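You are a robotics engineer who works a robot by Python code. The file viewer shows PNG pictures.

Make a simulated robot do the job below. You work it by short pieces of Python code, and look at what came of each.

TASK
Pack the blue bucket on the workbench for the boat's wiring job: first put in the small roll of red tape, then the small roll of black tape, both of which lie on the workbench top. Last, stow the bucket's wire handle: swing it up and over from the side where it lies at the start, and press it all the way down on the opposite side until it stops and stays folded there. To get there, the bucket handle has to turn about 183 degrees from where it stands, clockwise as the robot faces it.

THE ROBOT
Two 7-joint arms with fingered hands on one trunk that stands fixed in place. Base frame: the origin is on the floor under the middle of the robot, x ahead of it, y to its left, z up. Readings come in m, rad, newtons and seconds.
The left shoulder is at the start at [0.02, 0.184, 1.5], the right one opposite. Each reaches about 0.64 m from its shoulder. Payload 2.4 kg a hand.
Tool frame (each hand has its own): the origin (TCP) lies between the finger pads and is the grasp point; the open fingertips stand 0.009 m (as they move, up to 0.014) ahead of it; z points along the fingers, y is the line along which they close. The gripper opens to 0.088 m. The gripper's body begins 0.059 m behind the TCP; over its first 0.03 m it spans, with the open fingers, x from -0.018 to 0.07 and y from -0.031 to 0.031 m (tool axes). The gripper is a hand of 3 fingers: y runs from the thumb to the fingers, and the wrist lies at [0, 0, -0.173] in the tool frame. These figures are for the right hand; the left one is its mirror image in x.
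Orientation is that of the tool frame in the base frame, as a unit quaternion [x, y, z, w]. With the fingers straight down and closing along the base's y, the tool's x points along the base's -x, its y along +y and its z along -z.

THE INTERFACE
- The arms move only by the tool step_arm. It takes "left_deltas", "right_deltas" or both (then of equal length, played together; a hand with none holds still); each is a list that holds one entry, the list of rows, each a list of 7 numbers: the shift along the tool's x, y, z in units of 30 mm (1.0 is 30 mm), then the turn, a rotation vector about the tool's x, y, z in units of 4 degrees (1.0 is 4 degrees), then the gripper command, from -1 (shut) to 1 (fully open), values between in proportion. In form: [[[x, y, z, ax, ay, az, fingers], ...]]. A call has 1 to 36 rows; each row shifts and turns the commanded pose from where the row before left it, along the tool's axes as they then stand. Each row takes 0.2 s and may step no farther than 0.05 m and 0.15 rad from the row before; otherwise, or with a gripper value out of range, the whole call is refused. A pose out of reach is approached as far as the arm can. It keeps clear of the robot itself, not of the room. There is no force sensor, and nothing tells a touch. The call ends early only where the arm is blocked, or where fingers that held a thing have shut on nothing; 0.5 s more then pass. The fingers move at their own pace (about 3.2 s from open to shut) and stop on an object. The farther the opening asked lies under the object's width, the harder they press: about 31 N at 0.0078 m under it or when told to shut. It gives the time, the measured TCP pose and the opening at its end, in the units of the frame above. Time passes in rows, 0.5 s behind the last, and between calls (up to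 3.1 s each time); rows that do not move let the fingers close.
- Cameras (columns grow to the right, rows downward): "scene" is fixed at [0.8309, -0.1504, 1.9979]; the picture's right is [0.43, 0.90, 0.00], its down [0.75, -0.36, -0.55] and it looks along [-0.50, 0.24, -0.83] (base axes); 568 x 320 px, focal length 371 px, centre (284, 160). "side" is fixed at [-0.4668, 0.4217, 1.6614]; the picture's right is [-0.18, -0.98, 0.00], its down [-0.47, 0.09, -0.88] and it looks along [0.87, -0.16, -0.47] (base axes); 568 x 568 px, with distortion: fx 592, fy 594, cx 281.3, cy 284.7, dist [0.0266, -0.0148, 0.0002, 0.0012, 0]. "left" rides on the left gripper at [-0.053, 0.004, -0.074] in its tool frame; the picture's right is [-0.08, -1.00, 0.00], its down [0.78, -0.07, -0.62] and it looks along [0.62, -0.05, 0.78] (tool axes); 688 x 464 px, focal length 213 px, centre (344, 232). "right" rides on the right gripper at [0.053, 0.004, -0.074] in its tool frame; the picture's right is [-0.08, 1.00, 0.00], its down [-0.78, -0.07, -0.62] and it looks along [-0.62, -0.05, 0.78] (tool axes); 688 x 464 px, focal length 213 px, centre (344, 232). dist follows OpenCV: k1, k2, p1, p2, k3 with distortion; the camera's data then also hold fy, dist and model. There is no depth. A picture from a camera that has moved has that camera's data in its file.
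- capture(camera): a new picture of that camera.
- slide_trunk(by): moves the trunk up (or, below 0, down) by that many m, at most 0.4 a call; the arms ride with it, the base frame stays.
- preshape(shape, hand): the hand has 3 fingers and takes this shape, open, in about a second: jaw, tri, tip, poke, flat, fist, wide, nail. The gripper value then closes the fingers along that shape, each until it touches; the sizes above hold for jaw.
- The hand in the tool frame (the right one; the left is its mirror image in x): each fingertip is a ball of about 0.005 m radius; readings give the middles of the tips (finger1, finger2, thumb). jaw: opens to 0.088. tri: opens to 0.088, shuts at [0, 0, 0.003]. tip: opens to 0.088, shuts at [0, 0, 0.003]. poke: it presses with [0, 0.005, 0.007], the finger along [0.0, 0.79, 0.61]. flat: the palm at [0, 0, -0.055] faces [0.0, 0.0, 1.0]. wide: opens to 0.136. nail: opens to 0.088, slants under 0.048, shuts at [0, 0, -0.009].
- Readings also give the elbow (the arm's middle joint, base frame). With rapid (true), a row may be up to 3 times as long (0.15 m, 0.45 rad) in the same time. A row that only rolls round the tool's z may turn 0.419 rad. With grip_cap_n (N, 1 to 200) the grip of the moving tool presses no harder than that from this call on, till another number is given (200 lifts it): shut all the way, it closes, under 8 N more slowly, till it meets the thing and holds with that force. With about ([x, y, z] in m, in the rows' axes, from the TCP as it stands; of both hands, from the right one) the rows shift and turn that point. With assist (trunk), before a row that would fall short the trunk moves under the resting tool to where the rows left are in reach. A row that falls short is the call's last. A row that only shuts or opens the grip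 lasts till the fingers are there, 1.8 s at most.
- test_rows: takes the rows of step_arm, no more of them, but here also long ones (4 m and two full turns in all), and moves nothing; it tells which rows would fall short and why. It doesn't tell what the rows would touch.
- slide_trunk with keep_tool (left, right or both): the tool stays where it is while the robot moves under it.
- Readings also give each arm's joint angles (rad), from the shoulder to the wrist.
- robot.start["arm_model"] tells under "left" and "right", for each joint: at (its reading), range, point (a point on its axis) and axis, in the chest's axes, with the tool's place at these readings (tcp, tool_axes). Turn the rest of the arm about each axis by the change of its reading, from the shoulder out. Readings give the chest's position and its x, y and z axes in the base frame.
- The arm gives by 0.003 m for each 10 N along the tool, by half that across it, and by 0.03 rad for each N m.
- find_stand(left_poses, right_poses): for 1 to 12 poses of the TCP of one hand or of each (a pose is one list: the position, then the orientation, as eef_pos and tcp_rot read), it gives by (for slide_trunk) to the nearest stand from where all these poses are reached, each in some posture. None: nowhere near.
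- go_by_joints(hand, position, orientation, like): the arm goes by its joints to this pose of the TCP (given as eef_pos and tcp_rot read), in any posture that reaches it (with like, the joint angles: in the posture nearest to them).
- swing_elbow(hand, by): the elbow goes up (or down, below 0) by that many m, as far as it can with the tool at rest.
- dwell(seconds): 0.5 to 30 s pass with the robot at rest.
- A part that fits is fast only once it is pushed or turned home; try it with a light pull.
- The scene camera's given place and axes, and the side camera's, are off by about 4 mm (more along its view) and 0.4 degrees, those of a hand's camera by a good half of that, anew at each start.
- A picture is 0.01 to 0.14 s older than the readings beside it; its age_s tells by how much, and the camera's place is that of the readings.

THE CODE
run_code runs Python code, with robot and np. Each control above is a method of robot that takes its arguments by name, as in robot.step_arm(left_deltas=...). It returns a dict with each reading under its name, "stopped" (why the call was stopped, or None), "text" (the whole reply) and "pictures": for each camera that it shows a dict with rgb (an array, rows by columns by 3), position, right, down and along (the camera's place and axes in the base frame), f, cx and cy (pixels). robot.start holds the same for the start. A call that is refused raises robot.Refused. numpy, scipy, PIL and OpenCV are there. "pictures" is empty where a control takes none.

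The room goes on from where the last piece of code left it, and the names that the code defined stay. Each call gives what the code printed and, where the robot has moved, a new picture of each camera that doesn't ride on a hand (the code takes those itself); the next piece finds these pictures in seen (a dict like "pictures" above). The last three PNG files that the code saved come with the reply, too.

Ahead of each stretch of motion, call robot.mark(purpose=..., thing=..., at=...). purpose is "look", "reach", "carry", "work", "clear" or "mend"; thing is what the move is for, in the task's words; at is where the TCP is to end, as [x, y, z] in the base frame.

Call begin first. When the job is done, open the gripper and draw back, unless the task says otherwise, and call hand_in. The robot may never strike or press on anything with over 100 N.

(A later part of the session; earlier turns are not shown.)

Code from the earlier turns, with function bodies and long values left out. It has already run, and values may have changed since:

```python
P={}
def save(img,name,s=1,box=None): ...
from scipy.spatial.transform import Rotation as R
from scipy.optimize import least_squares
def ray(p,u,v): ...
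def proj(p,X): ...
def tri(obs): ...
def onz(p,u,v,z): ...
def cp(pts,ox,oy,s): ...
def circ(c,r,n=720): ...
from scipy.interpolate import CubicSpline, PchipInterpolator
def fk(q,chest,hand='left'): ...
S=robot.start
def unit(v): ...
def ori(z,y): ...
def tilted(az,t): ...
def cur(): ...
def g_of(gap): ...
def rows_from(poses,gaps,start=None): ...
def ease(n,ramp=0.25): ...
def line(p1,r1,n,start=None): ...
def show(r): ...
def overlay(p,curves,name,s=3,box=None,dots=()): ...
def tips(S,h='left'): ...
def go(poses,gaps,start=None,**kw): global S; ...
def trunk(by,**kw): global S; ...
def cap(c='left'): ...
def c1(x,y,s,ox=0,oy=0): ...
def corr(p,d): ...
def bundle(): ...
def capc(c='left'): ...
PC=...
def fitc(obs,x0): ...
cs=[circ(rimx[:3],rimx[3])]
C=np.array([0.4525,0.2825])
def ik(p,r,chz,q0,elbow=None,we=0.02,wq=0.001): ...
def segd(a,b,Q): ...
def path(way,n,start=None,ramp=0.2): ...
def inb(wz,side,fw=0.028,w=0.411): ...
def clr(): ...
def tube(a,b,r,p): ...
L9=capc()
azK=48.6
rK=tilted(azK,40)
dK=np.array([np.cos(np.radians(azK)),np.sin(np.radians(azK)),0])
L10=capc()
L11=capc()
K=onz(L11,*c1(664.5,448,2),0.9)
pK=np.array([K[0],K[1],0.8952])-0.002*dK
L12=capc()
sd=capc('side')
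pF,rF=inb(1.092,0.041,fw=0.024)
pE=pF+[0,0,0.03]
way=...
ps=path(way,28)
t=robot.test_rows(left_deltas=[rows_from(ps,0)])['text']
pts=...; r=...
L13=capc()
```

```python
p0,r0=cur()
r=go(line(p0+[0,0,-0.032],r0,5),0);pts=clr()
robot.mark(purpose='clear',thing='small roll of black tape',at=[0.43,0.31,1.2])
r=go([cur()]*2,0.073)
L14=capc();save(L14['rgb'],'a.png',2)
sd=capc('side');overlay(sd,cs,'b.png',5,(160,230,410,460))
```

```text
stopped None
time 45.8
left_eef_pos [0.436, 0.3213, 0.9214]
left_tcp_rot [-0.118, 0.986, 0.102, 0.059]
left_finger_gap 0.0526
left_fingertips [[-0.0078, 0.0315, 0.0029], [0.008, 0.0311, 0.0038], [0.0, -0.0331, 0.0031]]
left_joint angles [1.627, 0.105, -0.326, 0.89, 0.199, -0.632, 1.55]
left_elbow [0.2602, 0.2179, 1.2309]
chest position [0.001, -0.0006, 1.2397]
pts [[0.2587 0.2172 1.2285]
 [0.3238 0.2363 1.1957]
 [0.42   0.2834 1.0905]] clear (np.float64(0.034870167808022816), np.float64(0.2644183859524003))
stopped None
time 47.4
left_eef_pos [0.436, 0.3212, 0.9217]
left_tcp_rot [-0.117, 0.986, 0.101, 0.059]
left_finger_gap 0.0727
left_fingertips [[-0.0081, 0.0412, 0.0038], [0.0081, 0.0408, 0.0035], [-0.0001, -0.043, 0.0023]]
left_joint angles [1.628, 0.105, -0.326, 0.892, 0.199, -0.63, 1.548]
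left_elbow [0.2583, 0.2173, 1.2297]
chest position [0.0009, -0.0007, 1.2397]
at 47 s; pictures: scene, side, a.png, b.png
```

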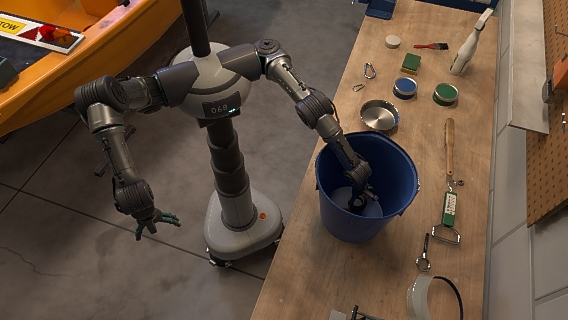

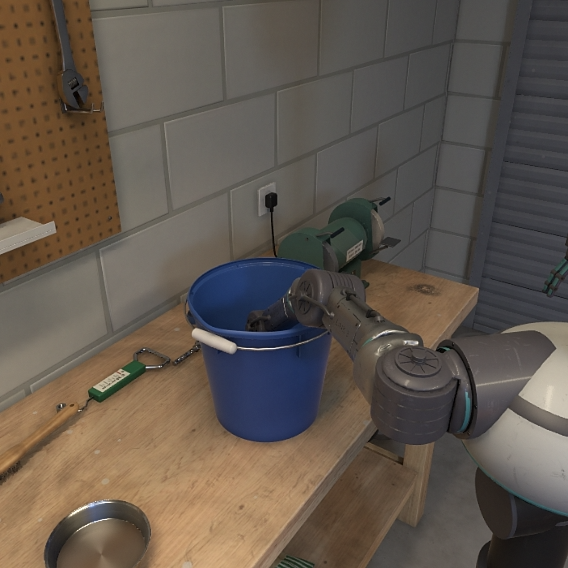

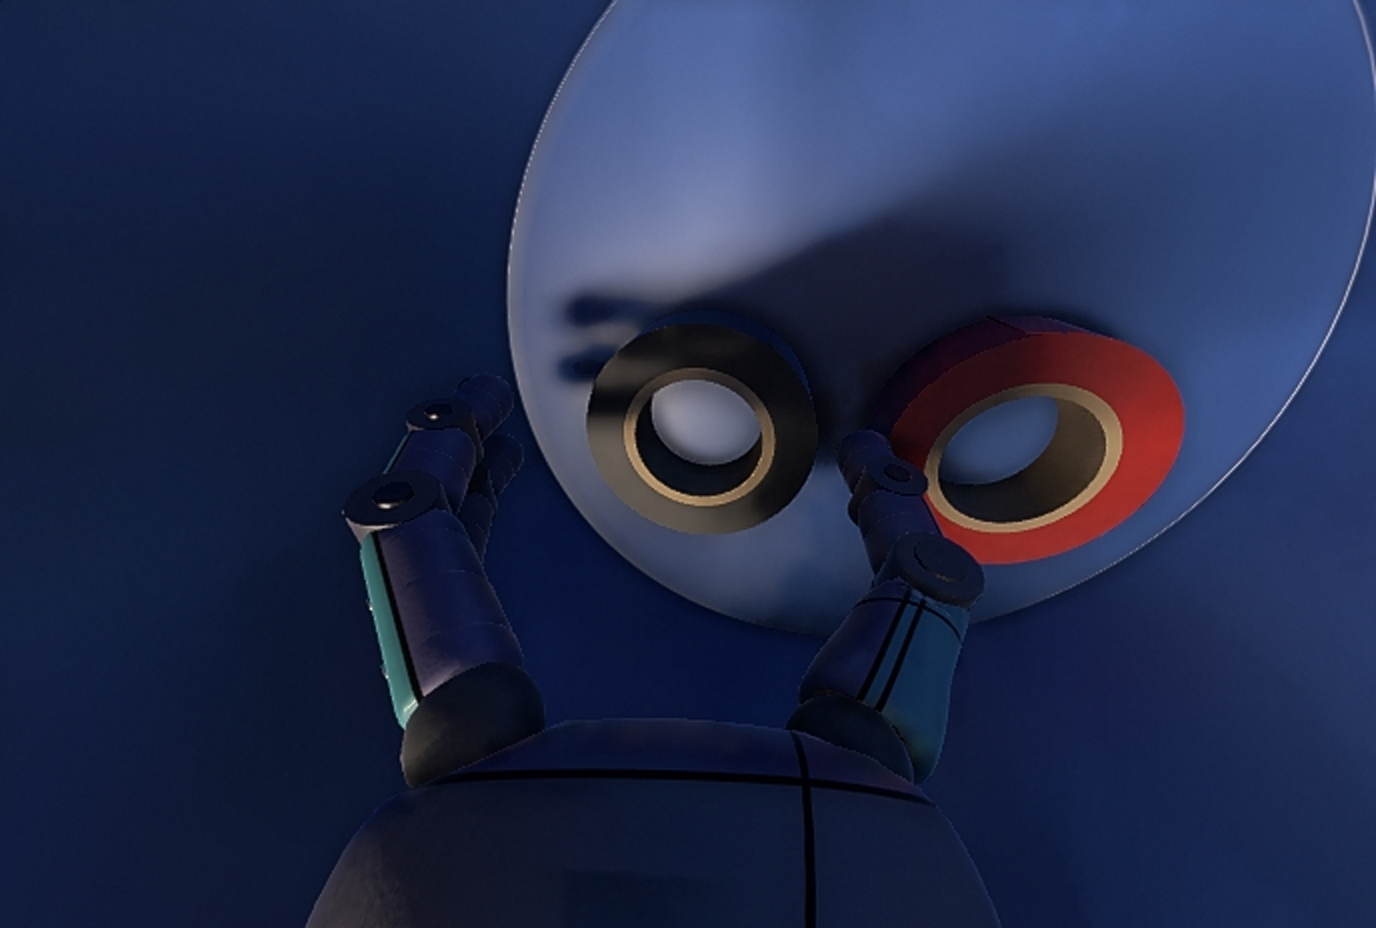

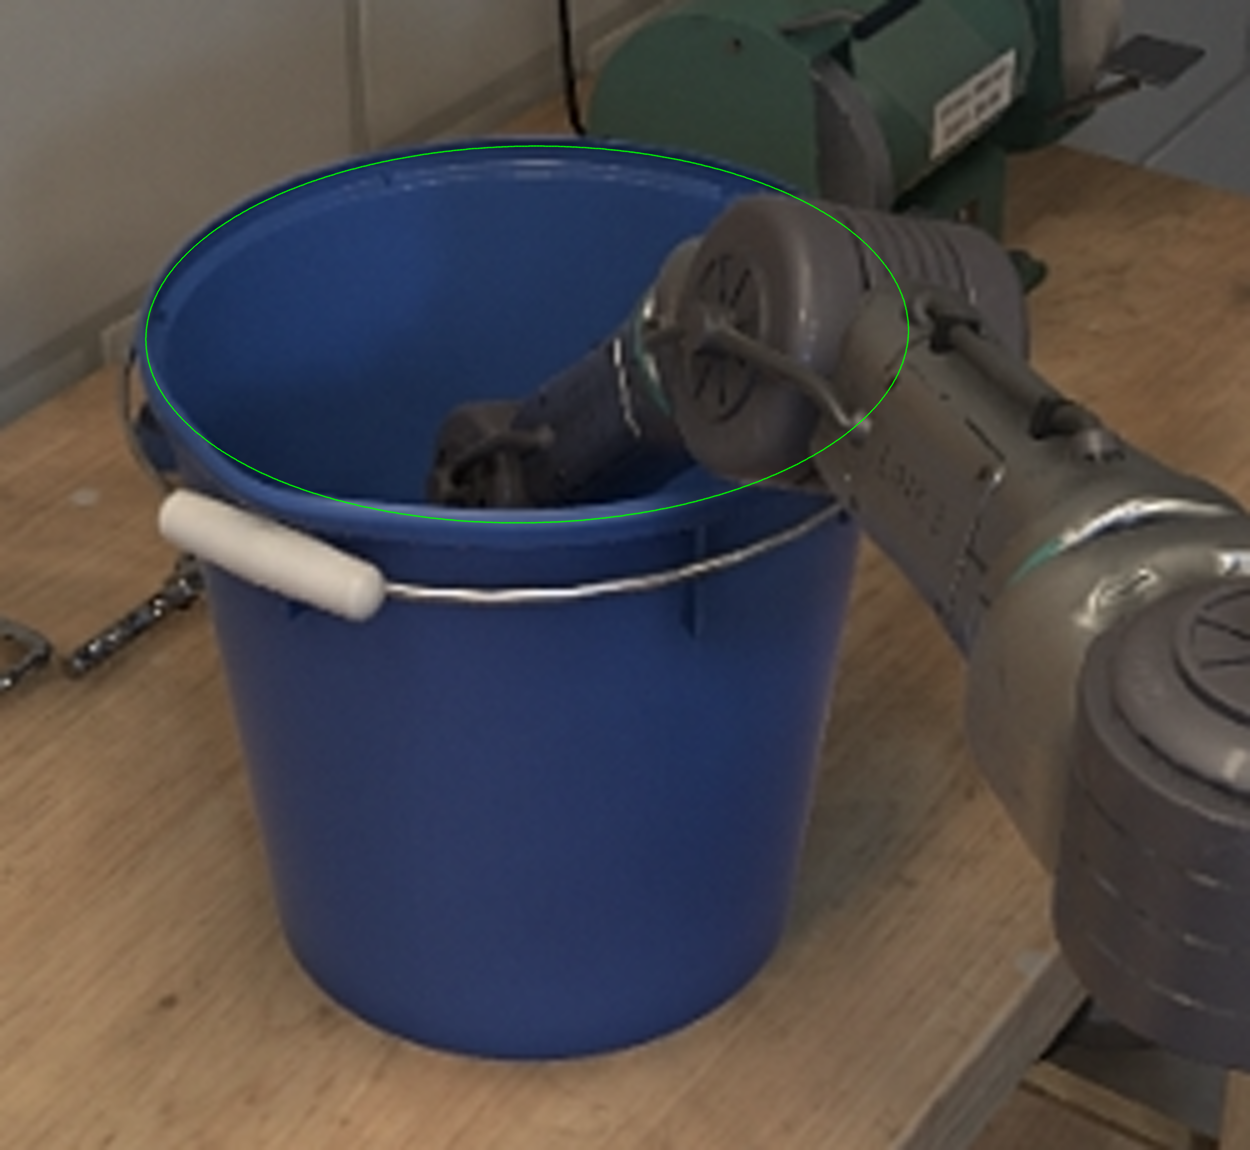

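```python
PC['L9']=L9
save(L9['rgb'],'a.png',6,(260,20,510,340))
save(P['side']['rgb'],'b.png',10,(175,280,355,375))
save(P['left']['rgb'],'c.png',7,(250,0,490,110))
```

```text
at 47 s; pictures: a.png, b.png, c.png
```

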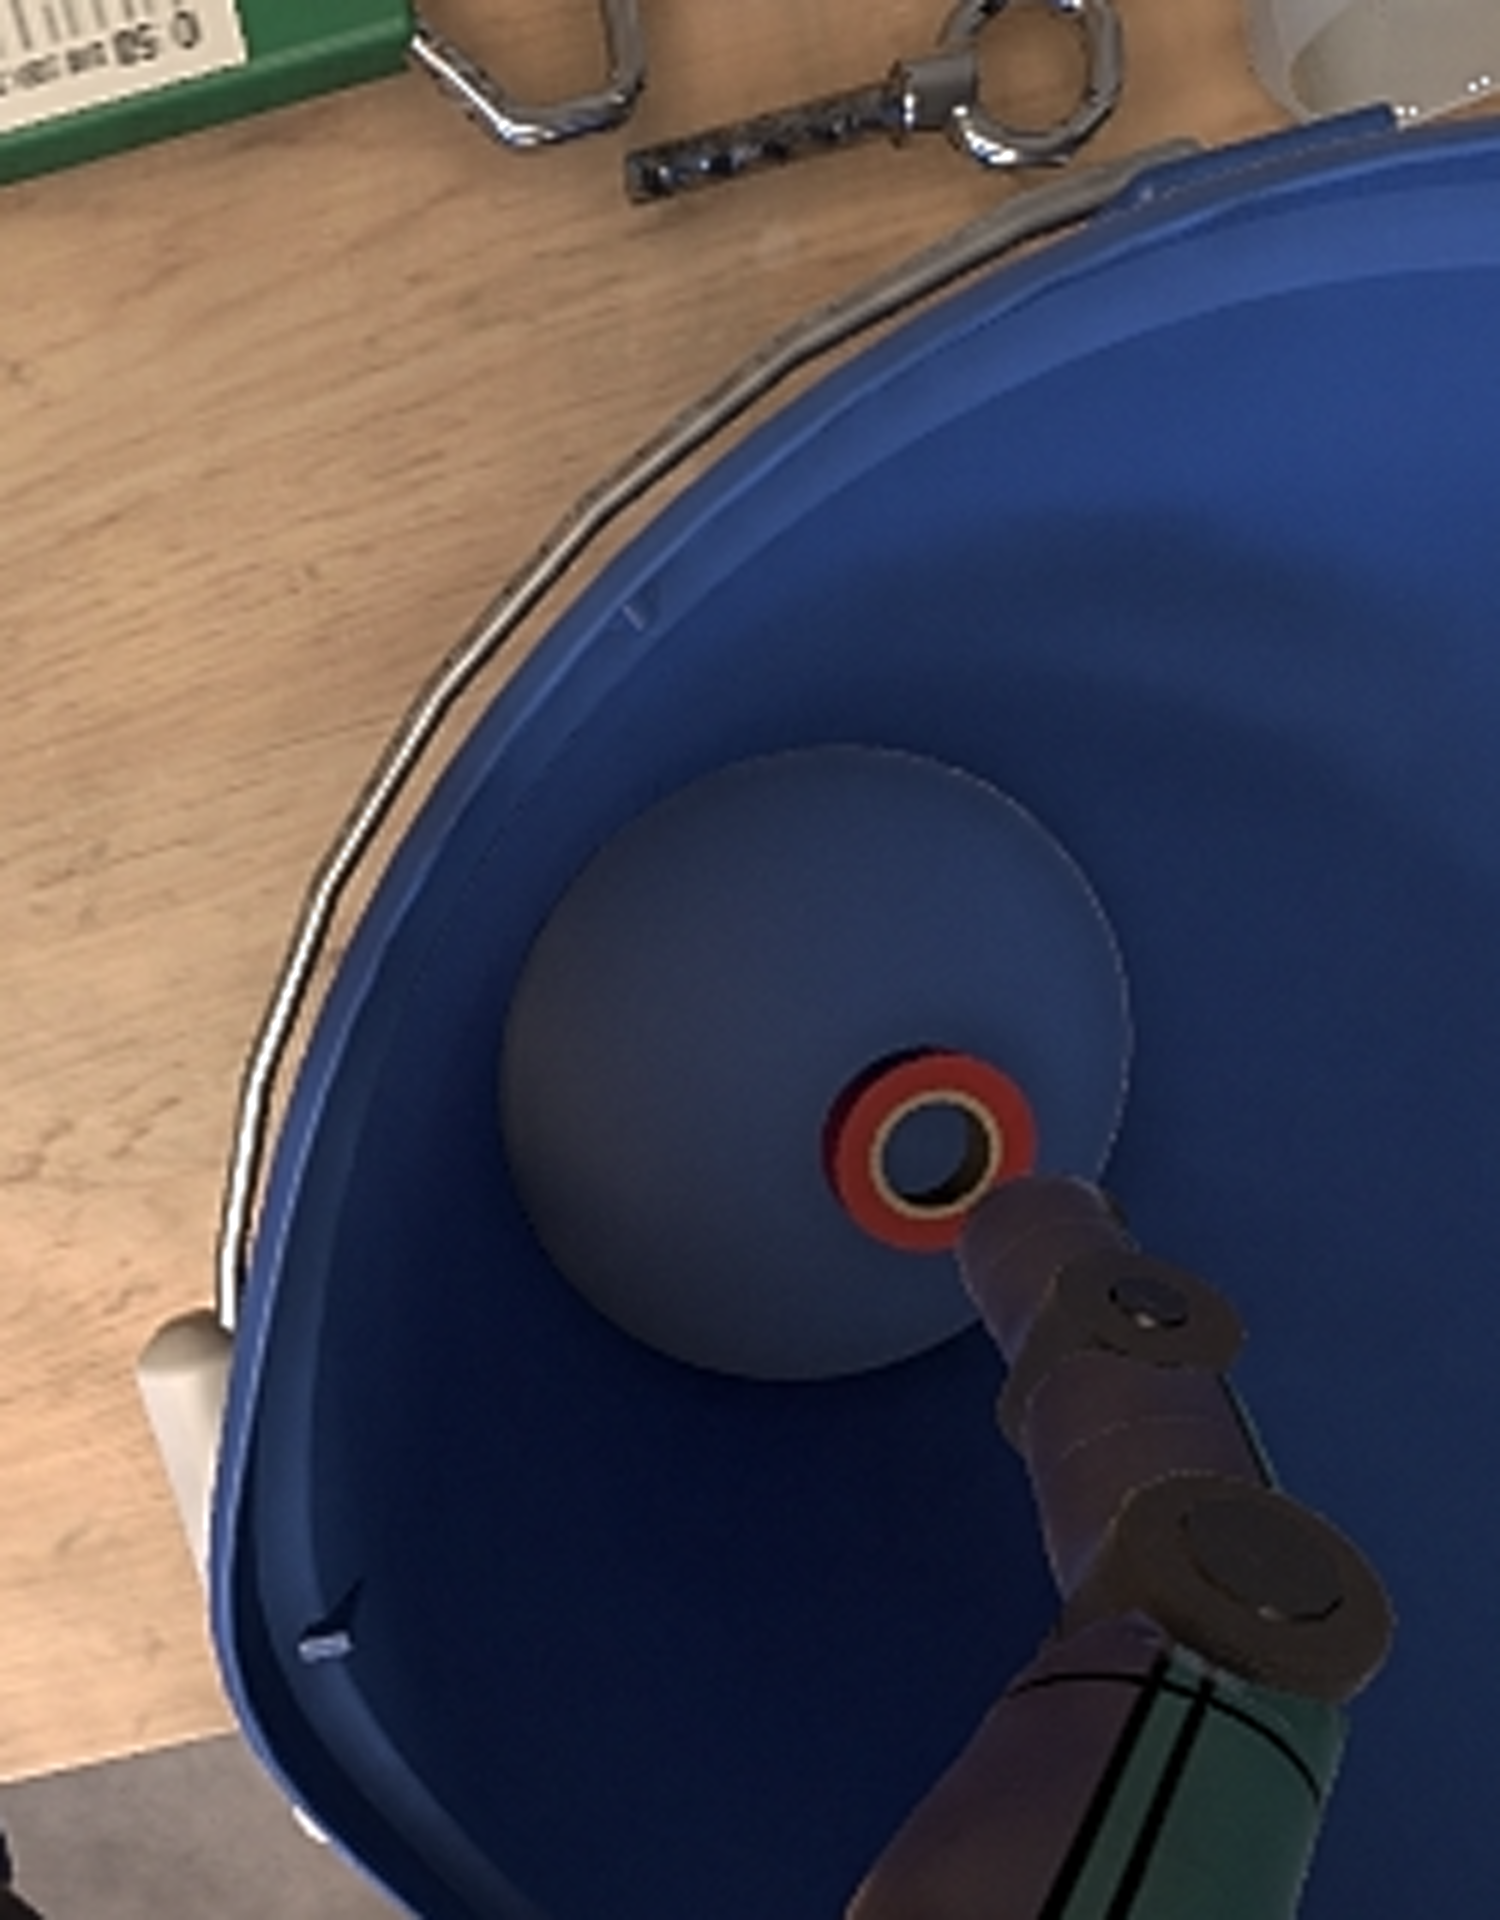

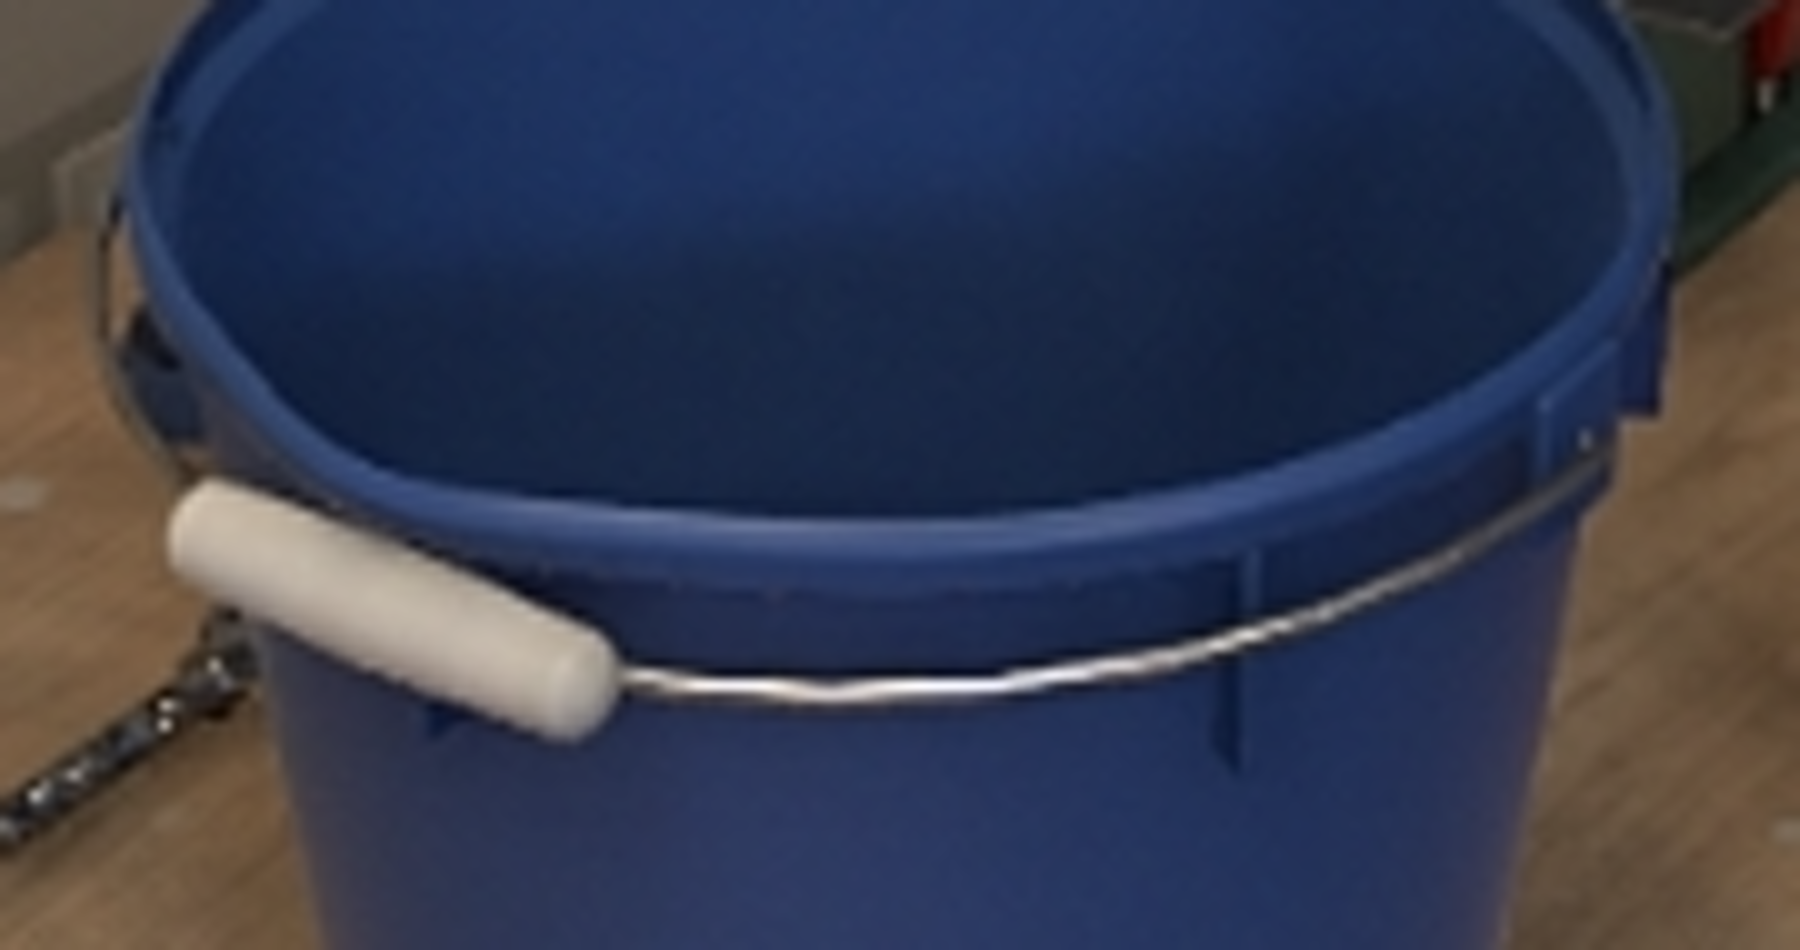

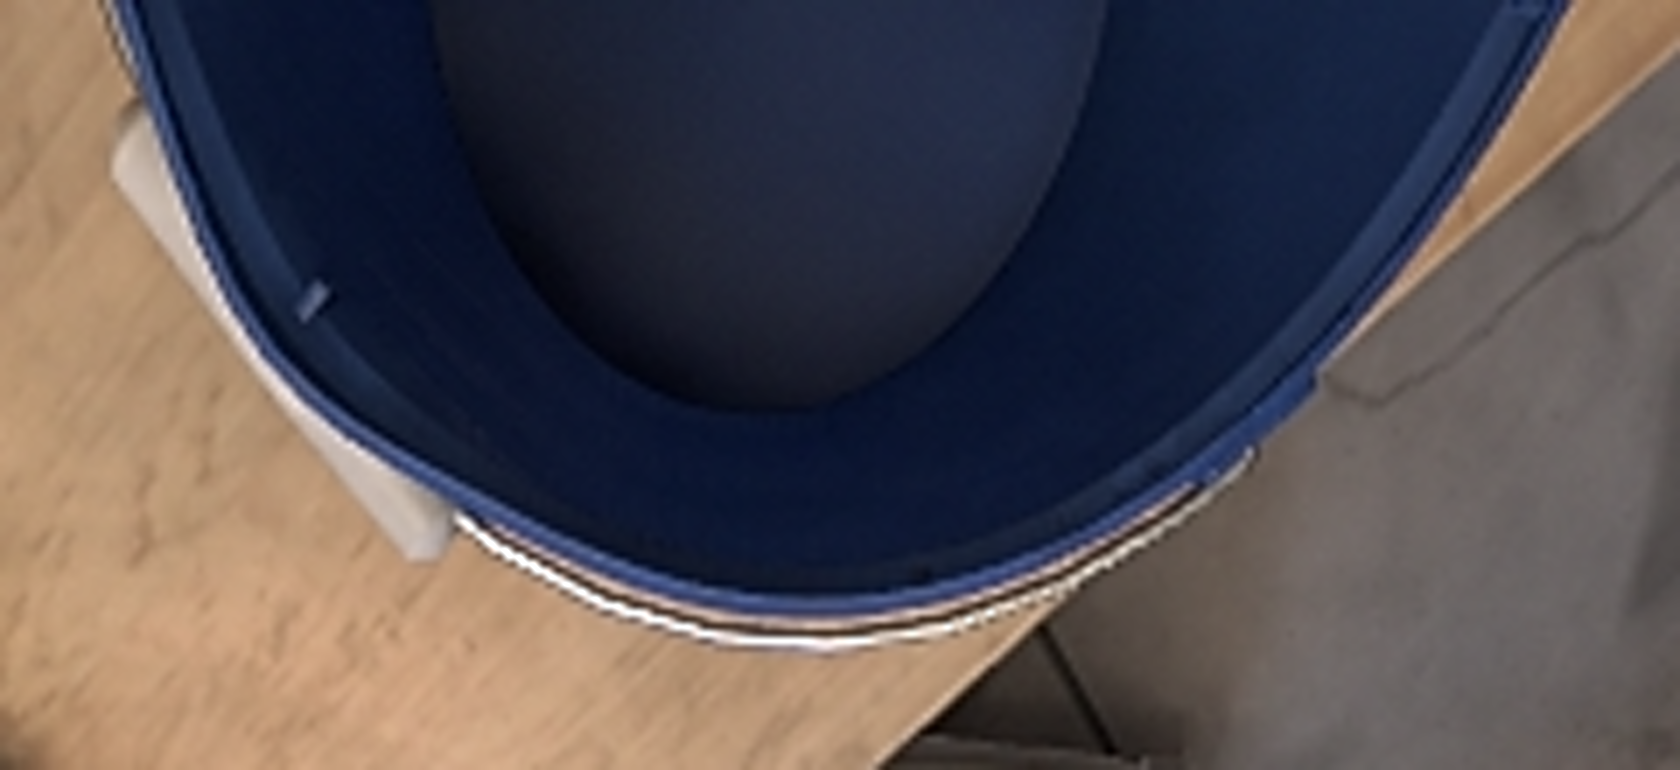

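```python
wire={'L9':cp([(1120,172),(990,228),(790,350),(592,510),(440,692),(324,888),(255,1082),(229,1275)],260,20,6),
'side':cp([(640,680),(830,692),(1000,686),(1150,662),(1300,617),(1450,556),(1560,492),(100,270),(103,340),(125,410),(170,460)],175,280,10),
'left':cp([(470,525),(600,597),(710,631),(820,641),(950,627),(1070,581),(1170,522)],250,0,7)}
hin={'side':c1(1603,458,10,175,280),'left':c1(1250,452,7,250,0)}
gsil={'side':cp([(240,486),(400,546),(540,606),(220,606),(360,672),(520,732)],175,280,10),'left':cp([(125,188),(250,358),(395,540)],250,0,7),'L9':cp([(145,1410),(175,1500),(200,1570)],260,20,6)}
rimo={'L9':cp([(1697,440),(1660,265),(1560,160),(1400,101),(1670,610),(1560,770),(1400,900),(1220,967),(900,297),(800,445),(1000,200)],0,0,2.5)}
def frame(psi): return np.array([np.cos(psi),np.sin(psi),0]),np.array([-np.sin(psi),np.cos(psi),0])
Z=np.array([0,0,1.])
def hpt(H,th,aa,rho,t=0):
    a_,u_=frame(H['psi']);e=np.cos(th)*u_+np.sin(th)*Z;n=-np.sin(th)*u_+np.cos(th)*Z
    return H['c']+np.multiply.outer(aa,a_)+np.multiply.outer(rho,e)+np.multiply.outer(t,n)
def rayd(p,uv,Q):
    o,d=ray(p,*uv);return np.linalg.norm(np.cross(Q-o,d),axis=-1)
def res(x):
    H={'c':x[:3],'psi':x[3]};th=x[4];a_,u_=frame(x[3]);n=-np.sin(th)*u_+np.cos(th)*Z;e=np.cross(n,a_);o_=[]
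    for c,pp in wire.items():
        for uv in pp:
            o,d=ray(PC[c],*uv);X=o+d*((x[:3]-o)@n)/(d@n)-x[:3];o_.append((np.hypot(X@a_/x[5],X@e/x[8])-1)*x[5])
    for c,uv in hin.items():
        o,d=ray(PC[c],*uv);o_+=list(np.cross(hpt(H,th,-x[5],0)-o,d))
    for c,pp in gsil.items():
        for uv in pp:
            o,d=ray(PC[c],*uv);o_.append(abs((hpt(H,th,0,x[6])-o)@unit(np.cross(d,a_)))-x[7])
    o_+=list((x[:2]-[0.4525,0.282])*1.0)
    return o_
s=least_squares(res,[.4525,.282,1.12,0.79,0,.149,.149,.01,.149]);print(s.x,np.degrees(s.x[3:5]),np.array(s.fun)*1000)
H={'c':s.x[:3],'psi':s.x[3],'th0':s.x[4],'A':s.x[5],'G':s.x[6],'rg':s.x[7],'B':s.x[8]}
def hcurves(H,th,p,Lg=0.045):
    bb=np.linspace(0,np.pi,60);w=hpt(H,th,-H['A']*np.cos(bb),H['B']*np.sin(bb))
    g0,g1=hpt(H,th,-Lg,H['G']),hpt(H,th,Lg,H['G']);k=np.linspace(0,2*np.pi,24)
    return [w]+tube(g0,g1,H['rg'],p)+[hpt(H,th,np.full(24,sg*Lg),H['G']+H['rg']*np.cos(k),H['rg']*np.sin(k)) for sg in(-1,1)]
for z in (1.14,1.143,1.146): print(z,np.array([np.linalg.norm(onz(L9,*uv,z)[:2]-H['c'][:2]) for uv in rimo['L9']]))
overlay(L9,hcurves(H,H['th0'],L9)+[circ([*H['c'][:2],1.143],0.139)],'a.png',3,(260,0,688,400))
overlay(PC['side'],hcurves(H,H['th0'],PC['side'])+[circ([*H['c'][:2],1.143],0.139)],'b.png',9,(175,250,355,375))
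overlay(PC['left'],hcurves(H,H['th0'],PC['left'])+[circ([*H['c'][:2],1.143],0.139)],'c.png',7,(250,0,490,110))
```

```text
[ 0.4534  0.2822  1.1249  0.7904 -0.0501  0.1459  0.1445  0.0099  0.1451] [45.2884 -2.8678] [ 0.4918  0.2204 -0.4167 -0.0336 -0.0673  0.4545  0.8039  0.7497  0.3711
 -0.4899 -0.1343 -0.3751 -1.3479 -0.4761  0.8561 -0.9209 -0.3305  0.6621
 -0.7763  0.2359 -0.3349 -0.3416 -0.265   0.5917  0.4515  0.5214  0.3045
  1.3618 -0.1522  0.0154 -0.8062  0.2564 -0.4258  0.2702 -0.2543  0.3135
  1.4344  0.4027 -1.5714 -0.5515 -1.239   0.2417  0.639   0.7404  0.8501
  0.2304]
1.14 [0.1452 0.1446 0.1422 0.1401 0.1497 0.1478 0.148  0.1463 0.1375 0.1378
 0.1393]
1.143 [0.1409 0.1412 0.1397 0.1384 0.1445 0.1422 0.1424 0.1414 0.1373 0.1377
 0.1389]
1.146 [0.1366 0.1379 0.1372 0.1368 0.1394 0.1366 0.1368 0.1365 0.1372 0.1375
 0.1385]
at 47 s; pictures: a.png, b.png, c.png
```

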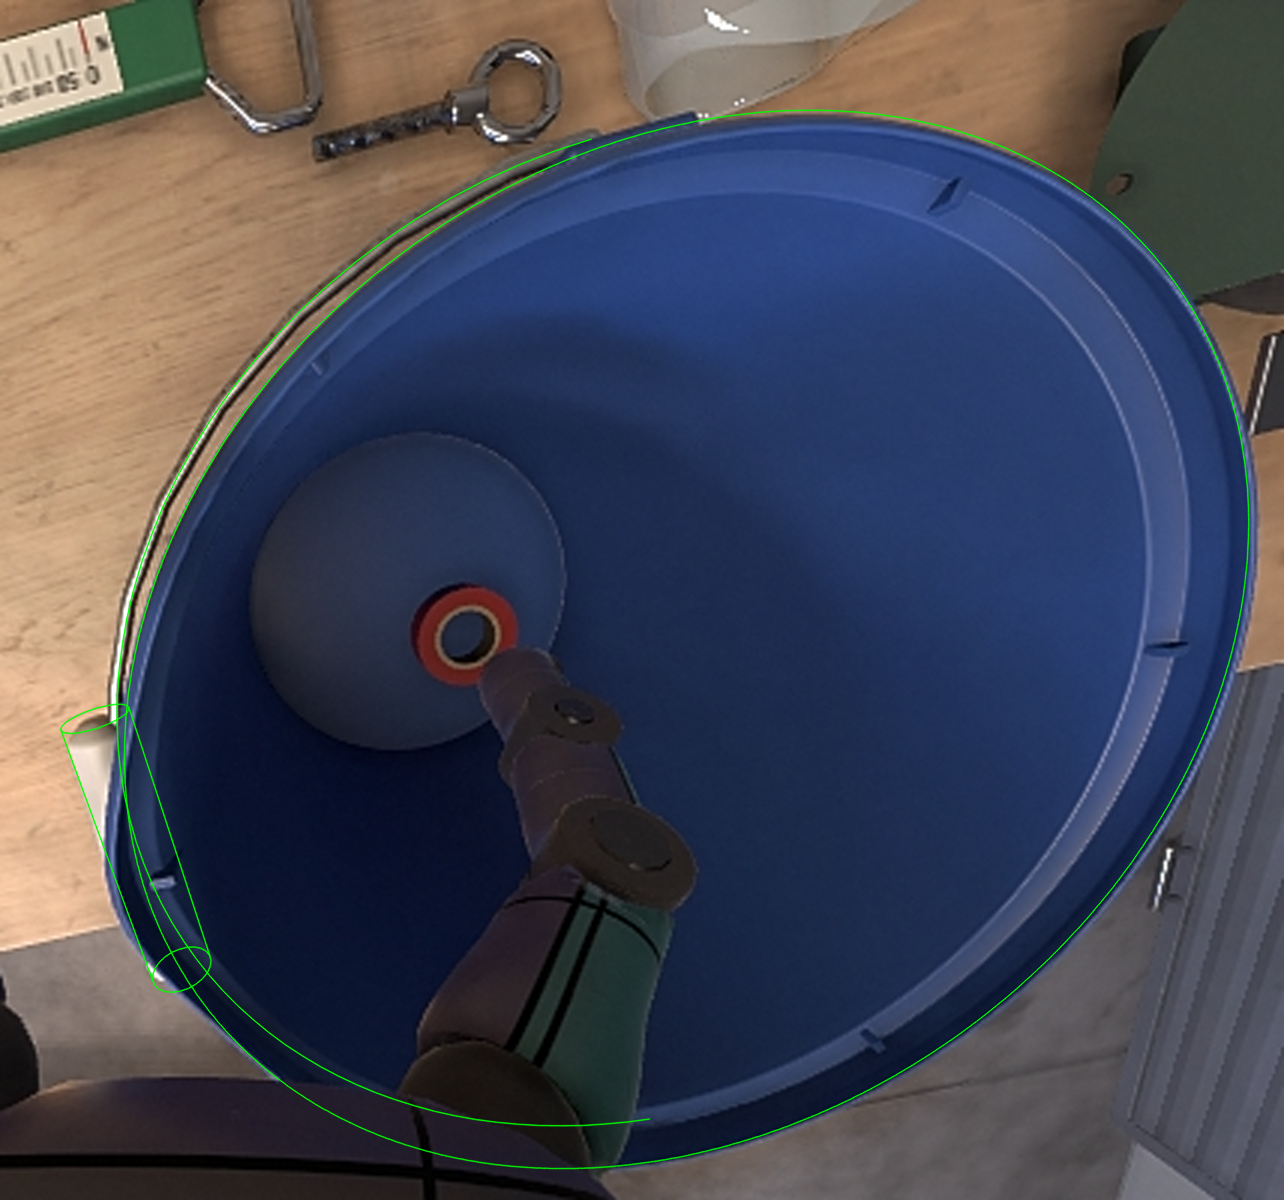

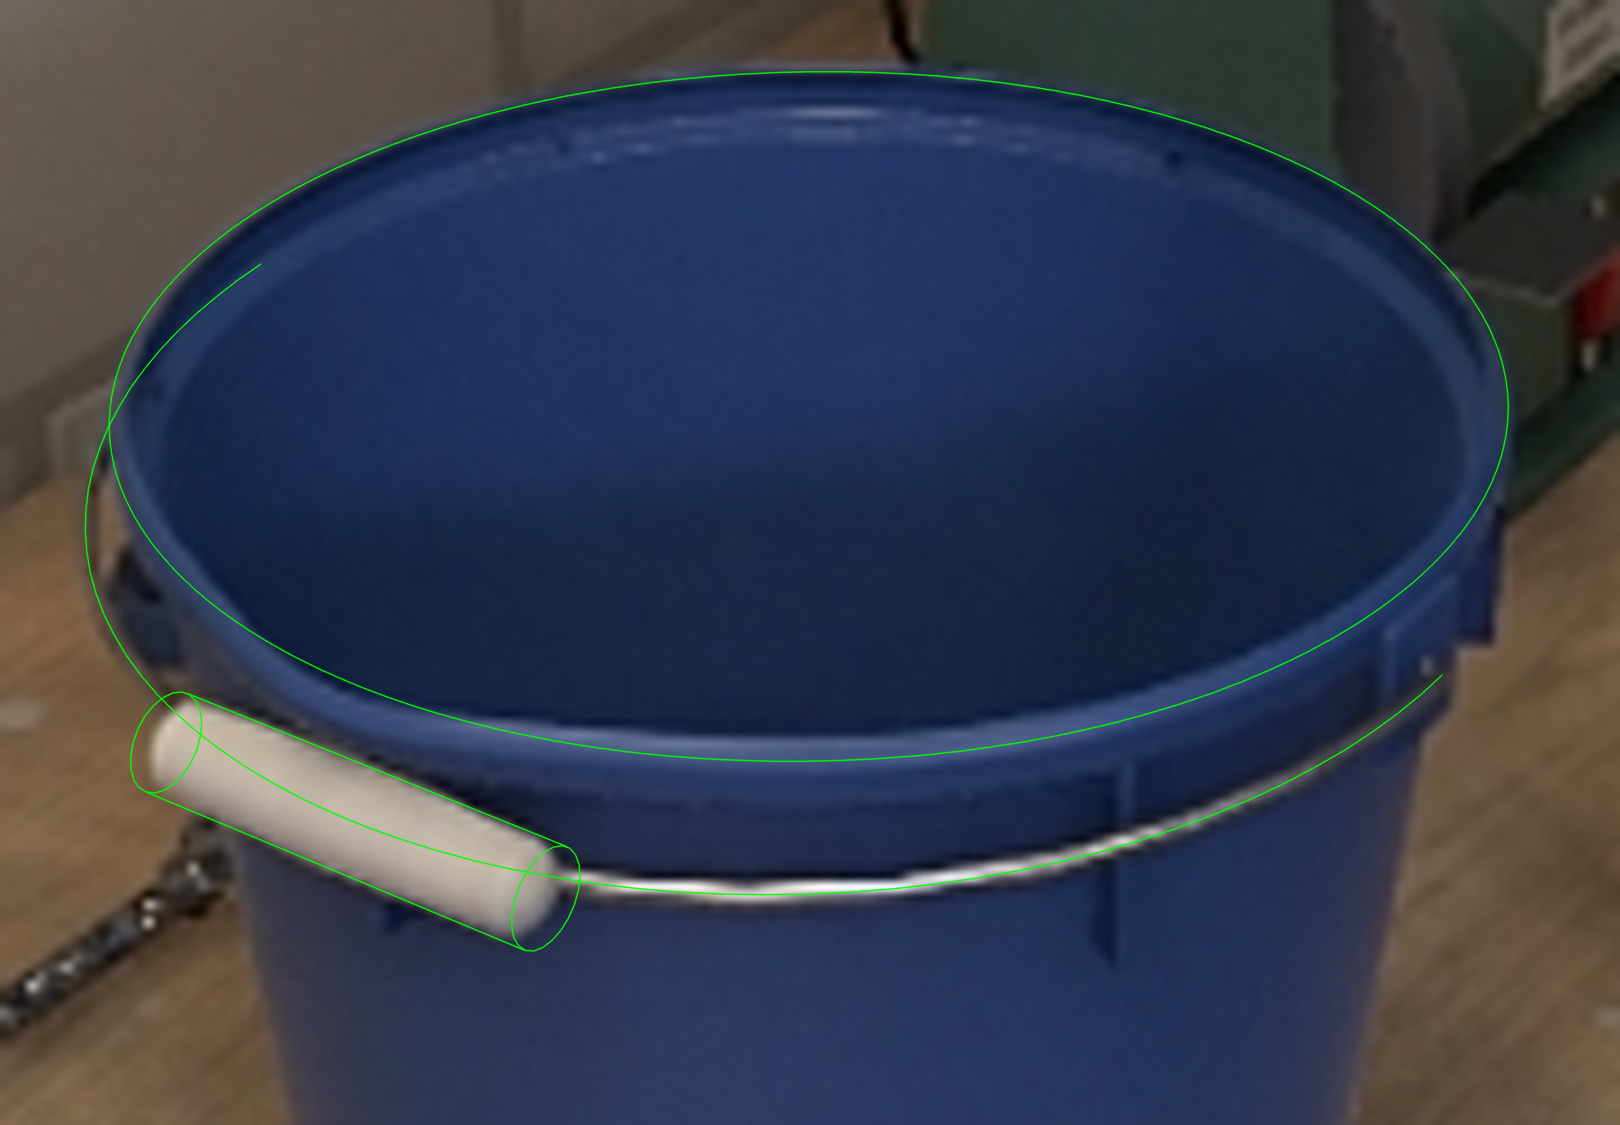

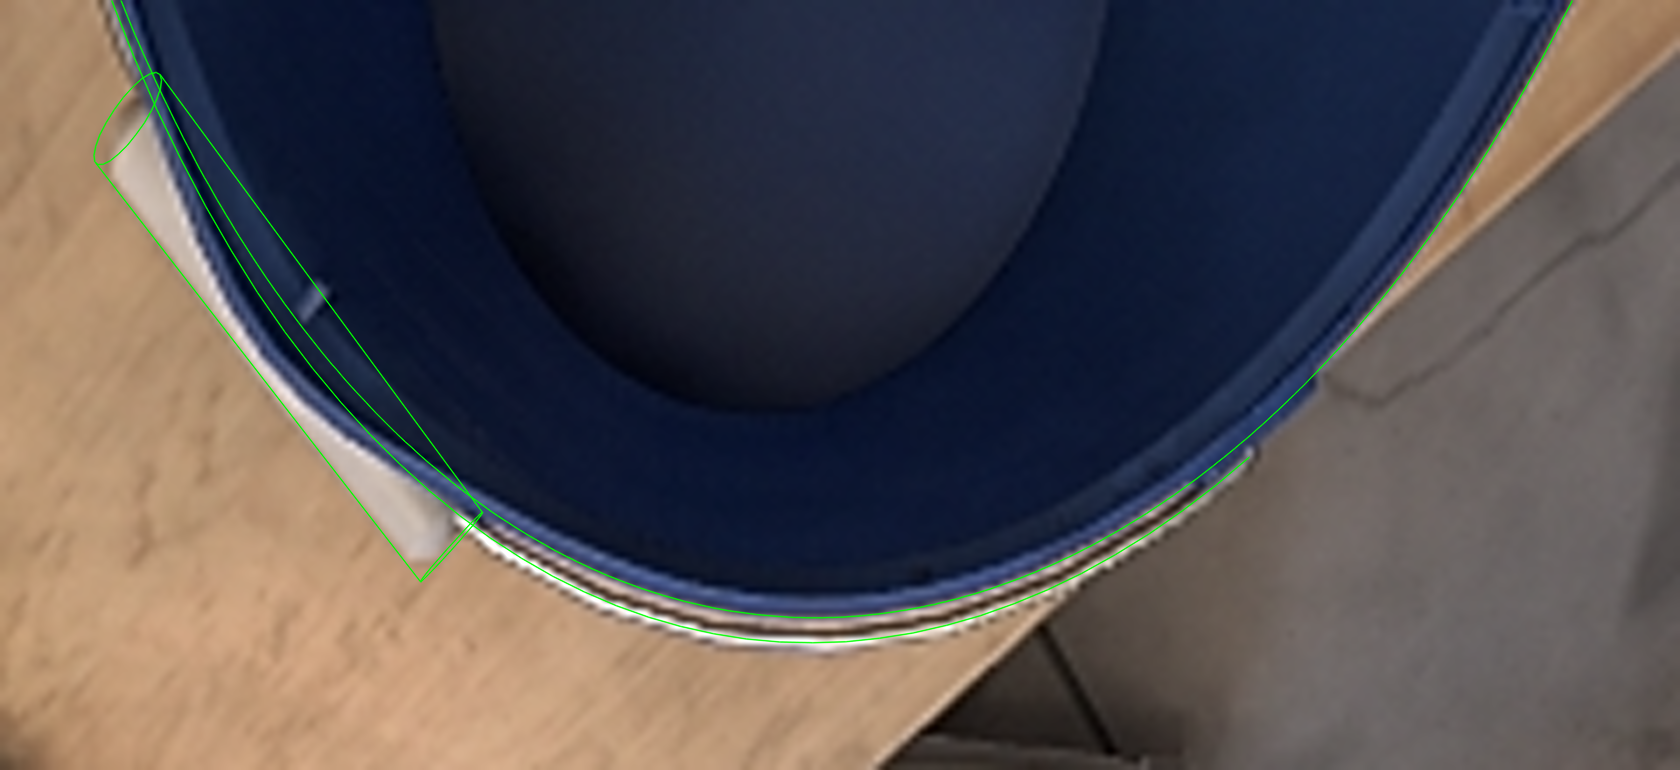

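```python
aH,uH=frame(H['psi'])
def loc(X): X=np.array(X)-H['c'];return np.stack([X@aH,X@uH,X@Z],-1)
print('spout L0');print(loc([onz(PC['left'],*uv,1.143) for uv in cp([(165,160),(200,260),(245,345),(290,398),(350,447),(420,490),(470,518),(600,585)],250,0,7)]))
print('spout L9');print(loc([onz(L9,*uv,1.145) for uv in cp([(250,1260),(222,1440),(210,1600),(222,1690),(262,1770),(330,1845),(390,1910)],260,20,6)]))
def hori(th,al,ga,de):
    th,al,ga,de=np.radians([th,al,ga,de]);a_,u_=frame(H['psi'])
    e=np.cos(th)*u_+np.sin(th)*Z;n=-np.sin(th)*u_+np.cos(th)*Z
    h=np.cos(al)*a_-np.sin(al)*e
    return ori(np.cos(ga)*h+np.sin(ga)*n,-n)*R.from_rotvec([0,0,de])
KF=np.array([ # th, alpha, gamma, delta, a, rho, t
[-6,58,0,0,-0.029,0.1485,-0.015],[18,56,0,0,-0.029,0.1485,-0.015],[55,43,0,0,-0.026,0.146,-0.0145],[110,20,2,2,-0.026,0.146,-0.0135],[158,3,5,10,-0.028,0.1535,-0.0135],[186,2,5,10,-0.028,0.1535,-0.0135]])
kf=PchipInterpolator(KF[:,0],KF[:,1:])
def hpose(th,gap=0.023,dt=0):
    al,ga,de,aa,rho,t=kf(th);r_=hori(th,al,ga,de)
    F=hpt(H,np.radians(th),aa,rho,t+dt)
    return F-r_.apply([0,gap/2+0.005,0.003]),r_
pS,rS=hpose(-2.9,dt=-0.0015)
pPre=pS-rS.apply([0,0,0.035])
q=np.array([2.0,0.8,-0.5,2.0,1.0,1.2,2.0])
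for el in ([0.1,0.3,2.0],[-0.2,0.6,1.6]):
  print('elbow pref',el)
  for th in (-3,20,45,70,90,120,150,170,182):
    p,r_=hpose(th);q,e,(t,Rm,pts,_)=ik(p,r_,1.24,q,elbow=np.array(el));print(th,q.round(2),round(e,4),'W',pts[5],round(np.linalg.norm(pts[5]-pts[1]),3),'E',pts[3])
  q=np.array([2.0,0.8,-0.5,2.0,1.0,1.2,2.0])
print(pS,pPre)
```

```text
spout L0
[[ 0.0306  0.1406  0.0181]
 [ 0.0174  0.1466  0.0181]
 [ 0.0036  0.1497  0.0181]
 [-0.0076  0.149   0.0181]
 [-0.0207  0.1456  0.0181]
 [-0.035   0.1396  0.0181]
 [-0.0451  0.135   0.0181]
 [-0.0715  0.1217  0.0181]]
spout L9
[[ 0.0581  0.127   0.0201]
 [ 0.0368  0.1372  0.0201]
 [ 0.0156  0.1455  0.0201]
 [ 0.0022  0.1482  0.0201]
 [-0.0113  0.1469  0.0201]
 [-0.0257  0.1416  0.0201]
 [-0.0389  0.1366  0.0201]]
elbow pref [0.1, 0.3, 2.0]
-3 [ 2.97  1.21 -0.84  2.07 -1.43  1.12  3.  ] 0.1044 W [0.1549 0.3933 1.1082] 0.281 E [0.0485 0.4157 1.3021]
20 [ 2.97  0.65 -0.79  2.28 -1.14  0.93  3.  ] 0.1332 W [0.1667 0.3738 1.2165] 0.24 E [0.0692 0.3439 1.414 ]
45 [ 2.97  0.13 -0.55  2.28 -0.76  0.49  3.  ] 0.1218 W [0.215  0.3087 1.3087] 0.241 E [0.0827 0.2286 1.4684]
70 [ 2.91 -0.24 -0.35  2.04 -0.62 -0.03  3.  ] 0.0 W [0.2758 0.2233 1.3621] 0.286 E [0.0977 0.1362 1.4627]
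90 [ 2.75 -0.4  -0.27  1.76 -0.73 -0.38  3.  ] 0.0823 W [0.3289 0.1576 1.3626] 0.334 E [0.128  0.0978 1.4368]
120 [ 2.44 -0.4  -0.04  1.4  -1.25 -0.88  3.  ] 0.0558 W [0.3851 0.0765 1.3004] 0.386 E [0.1828 0.0925 1.3913]
150 [ 2.09 -0.24  0.29  1.17 -1.85 -1.27  2.59] 0.0 W [0.4056 0.0418 1.217 ] 0.412 E [0.233  0.1217 1.3322]
170 [ 1.85 -0.28  0.26  0.93 -1.88 -1.29  2.22] 0.0001 W [0.4183 0.0288 1.1648] 0.435 E [0.2458 0.1114 1.2783]
182 [ 1.7  -0.31  0.22  0.79 -1.89 -1.3   2.01] 0.0001 W [0.421  0.026  1.1321] 0.445 E [0.2476 0.1072 1.2451]
elbow pref [-0.2, 0.6, 1.6]
-3 [ 2.97  1.21 -0.84  2.07 -1.43  1.12  3.  ] 0.1044 W [0.1549 0.3933 1.1082] 0.281 E [0.0485 0.4157 1.3021]
20 [ 2.97  0.65 -0.79  2.28 -1.14  0.93  3.  ] 0.1332 W [0.1667 0.3738 1.2165] 0.24 E [0.0692 0.3439 1.414 ]
45 [ 2.97  0.13 -0.55  2.28 -0.76  0.49  3.  ] 0.1218 W [0.215  0.3087 1.3087] 0.241 E [0.0827 0.2286 1.4684]
70 [ 2.91 -0.24 -0.35  2.04 -0.62 -0.03  3.  ] 0.0001 W [0.2758 0.2233 1.3621] 0.286 E [0.0977 0.1362 1.4627]
90 [ 2.75 -0.4  -0.27  1.76 -0.73 -0.38  3.  ] 0.0823 W [0.3289 0.1576 1.3626] 0.334 E [0.128  0.0978 1.4368]
120 [ 2.44 -0.4  -0.04  1.4  -1.25 -0.88  3.  ] 0.0558 W [0.3851 0.0765 1.3004] 0.386 E [0.1828 0.0925 1.3913]
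150 [ 1.96 -0.01  0.69  1.17 -2.23 -1.51  2.46] 0.0 W [0.4056 0.0418 1.217 ] 0.412 E [0.2485 0.1664 1.313 ]
170 [ 1.72 -0.06  0.78  0.93 -2.4  -1.53  2.07] 0.0 W [0.4183 0.0288 1.1648] 0.435 E [0.2577 0.1519 1.2569]
182 [ 1.58 -0.1   0.81  0.79 -2.47 -1.51  1.86] 0.0001 W [0.421  0.026  1.1321] 0.445 E [0.2563 0.1428 1.2253]
[0.3246 0.3666 1.1172] [0.2905 0.3743 1.1157]
at 47 s; pictures: none, as the robot has not moved
```

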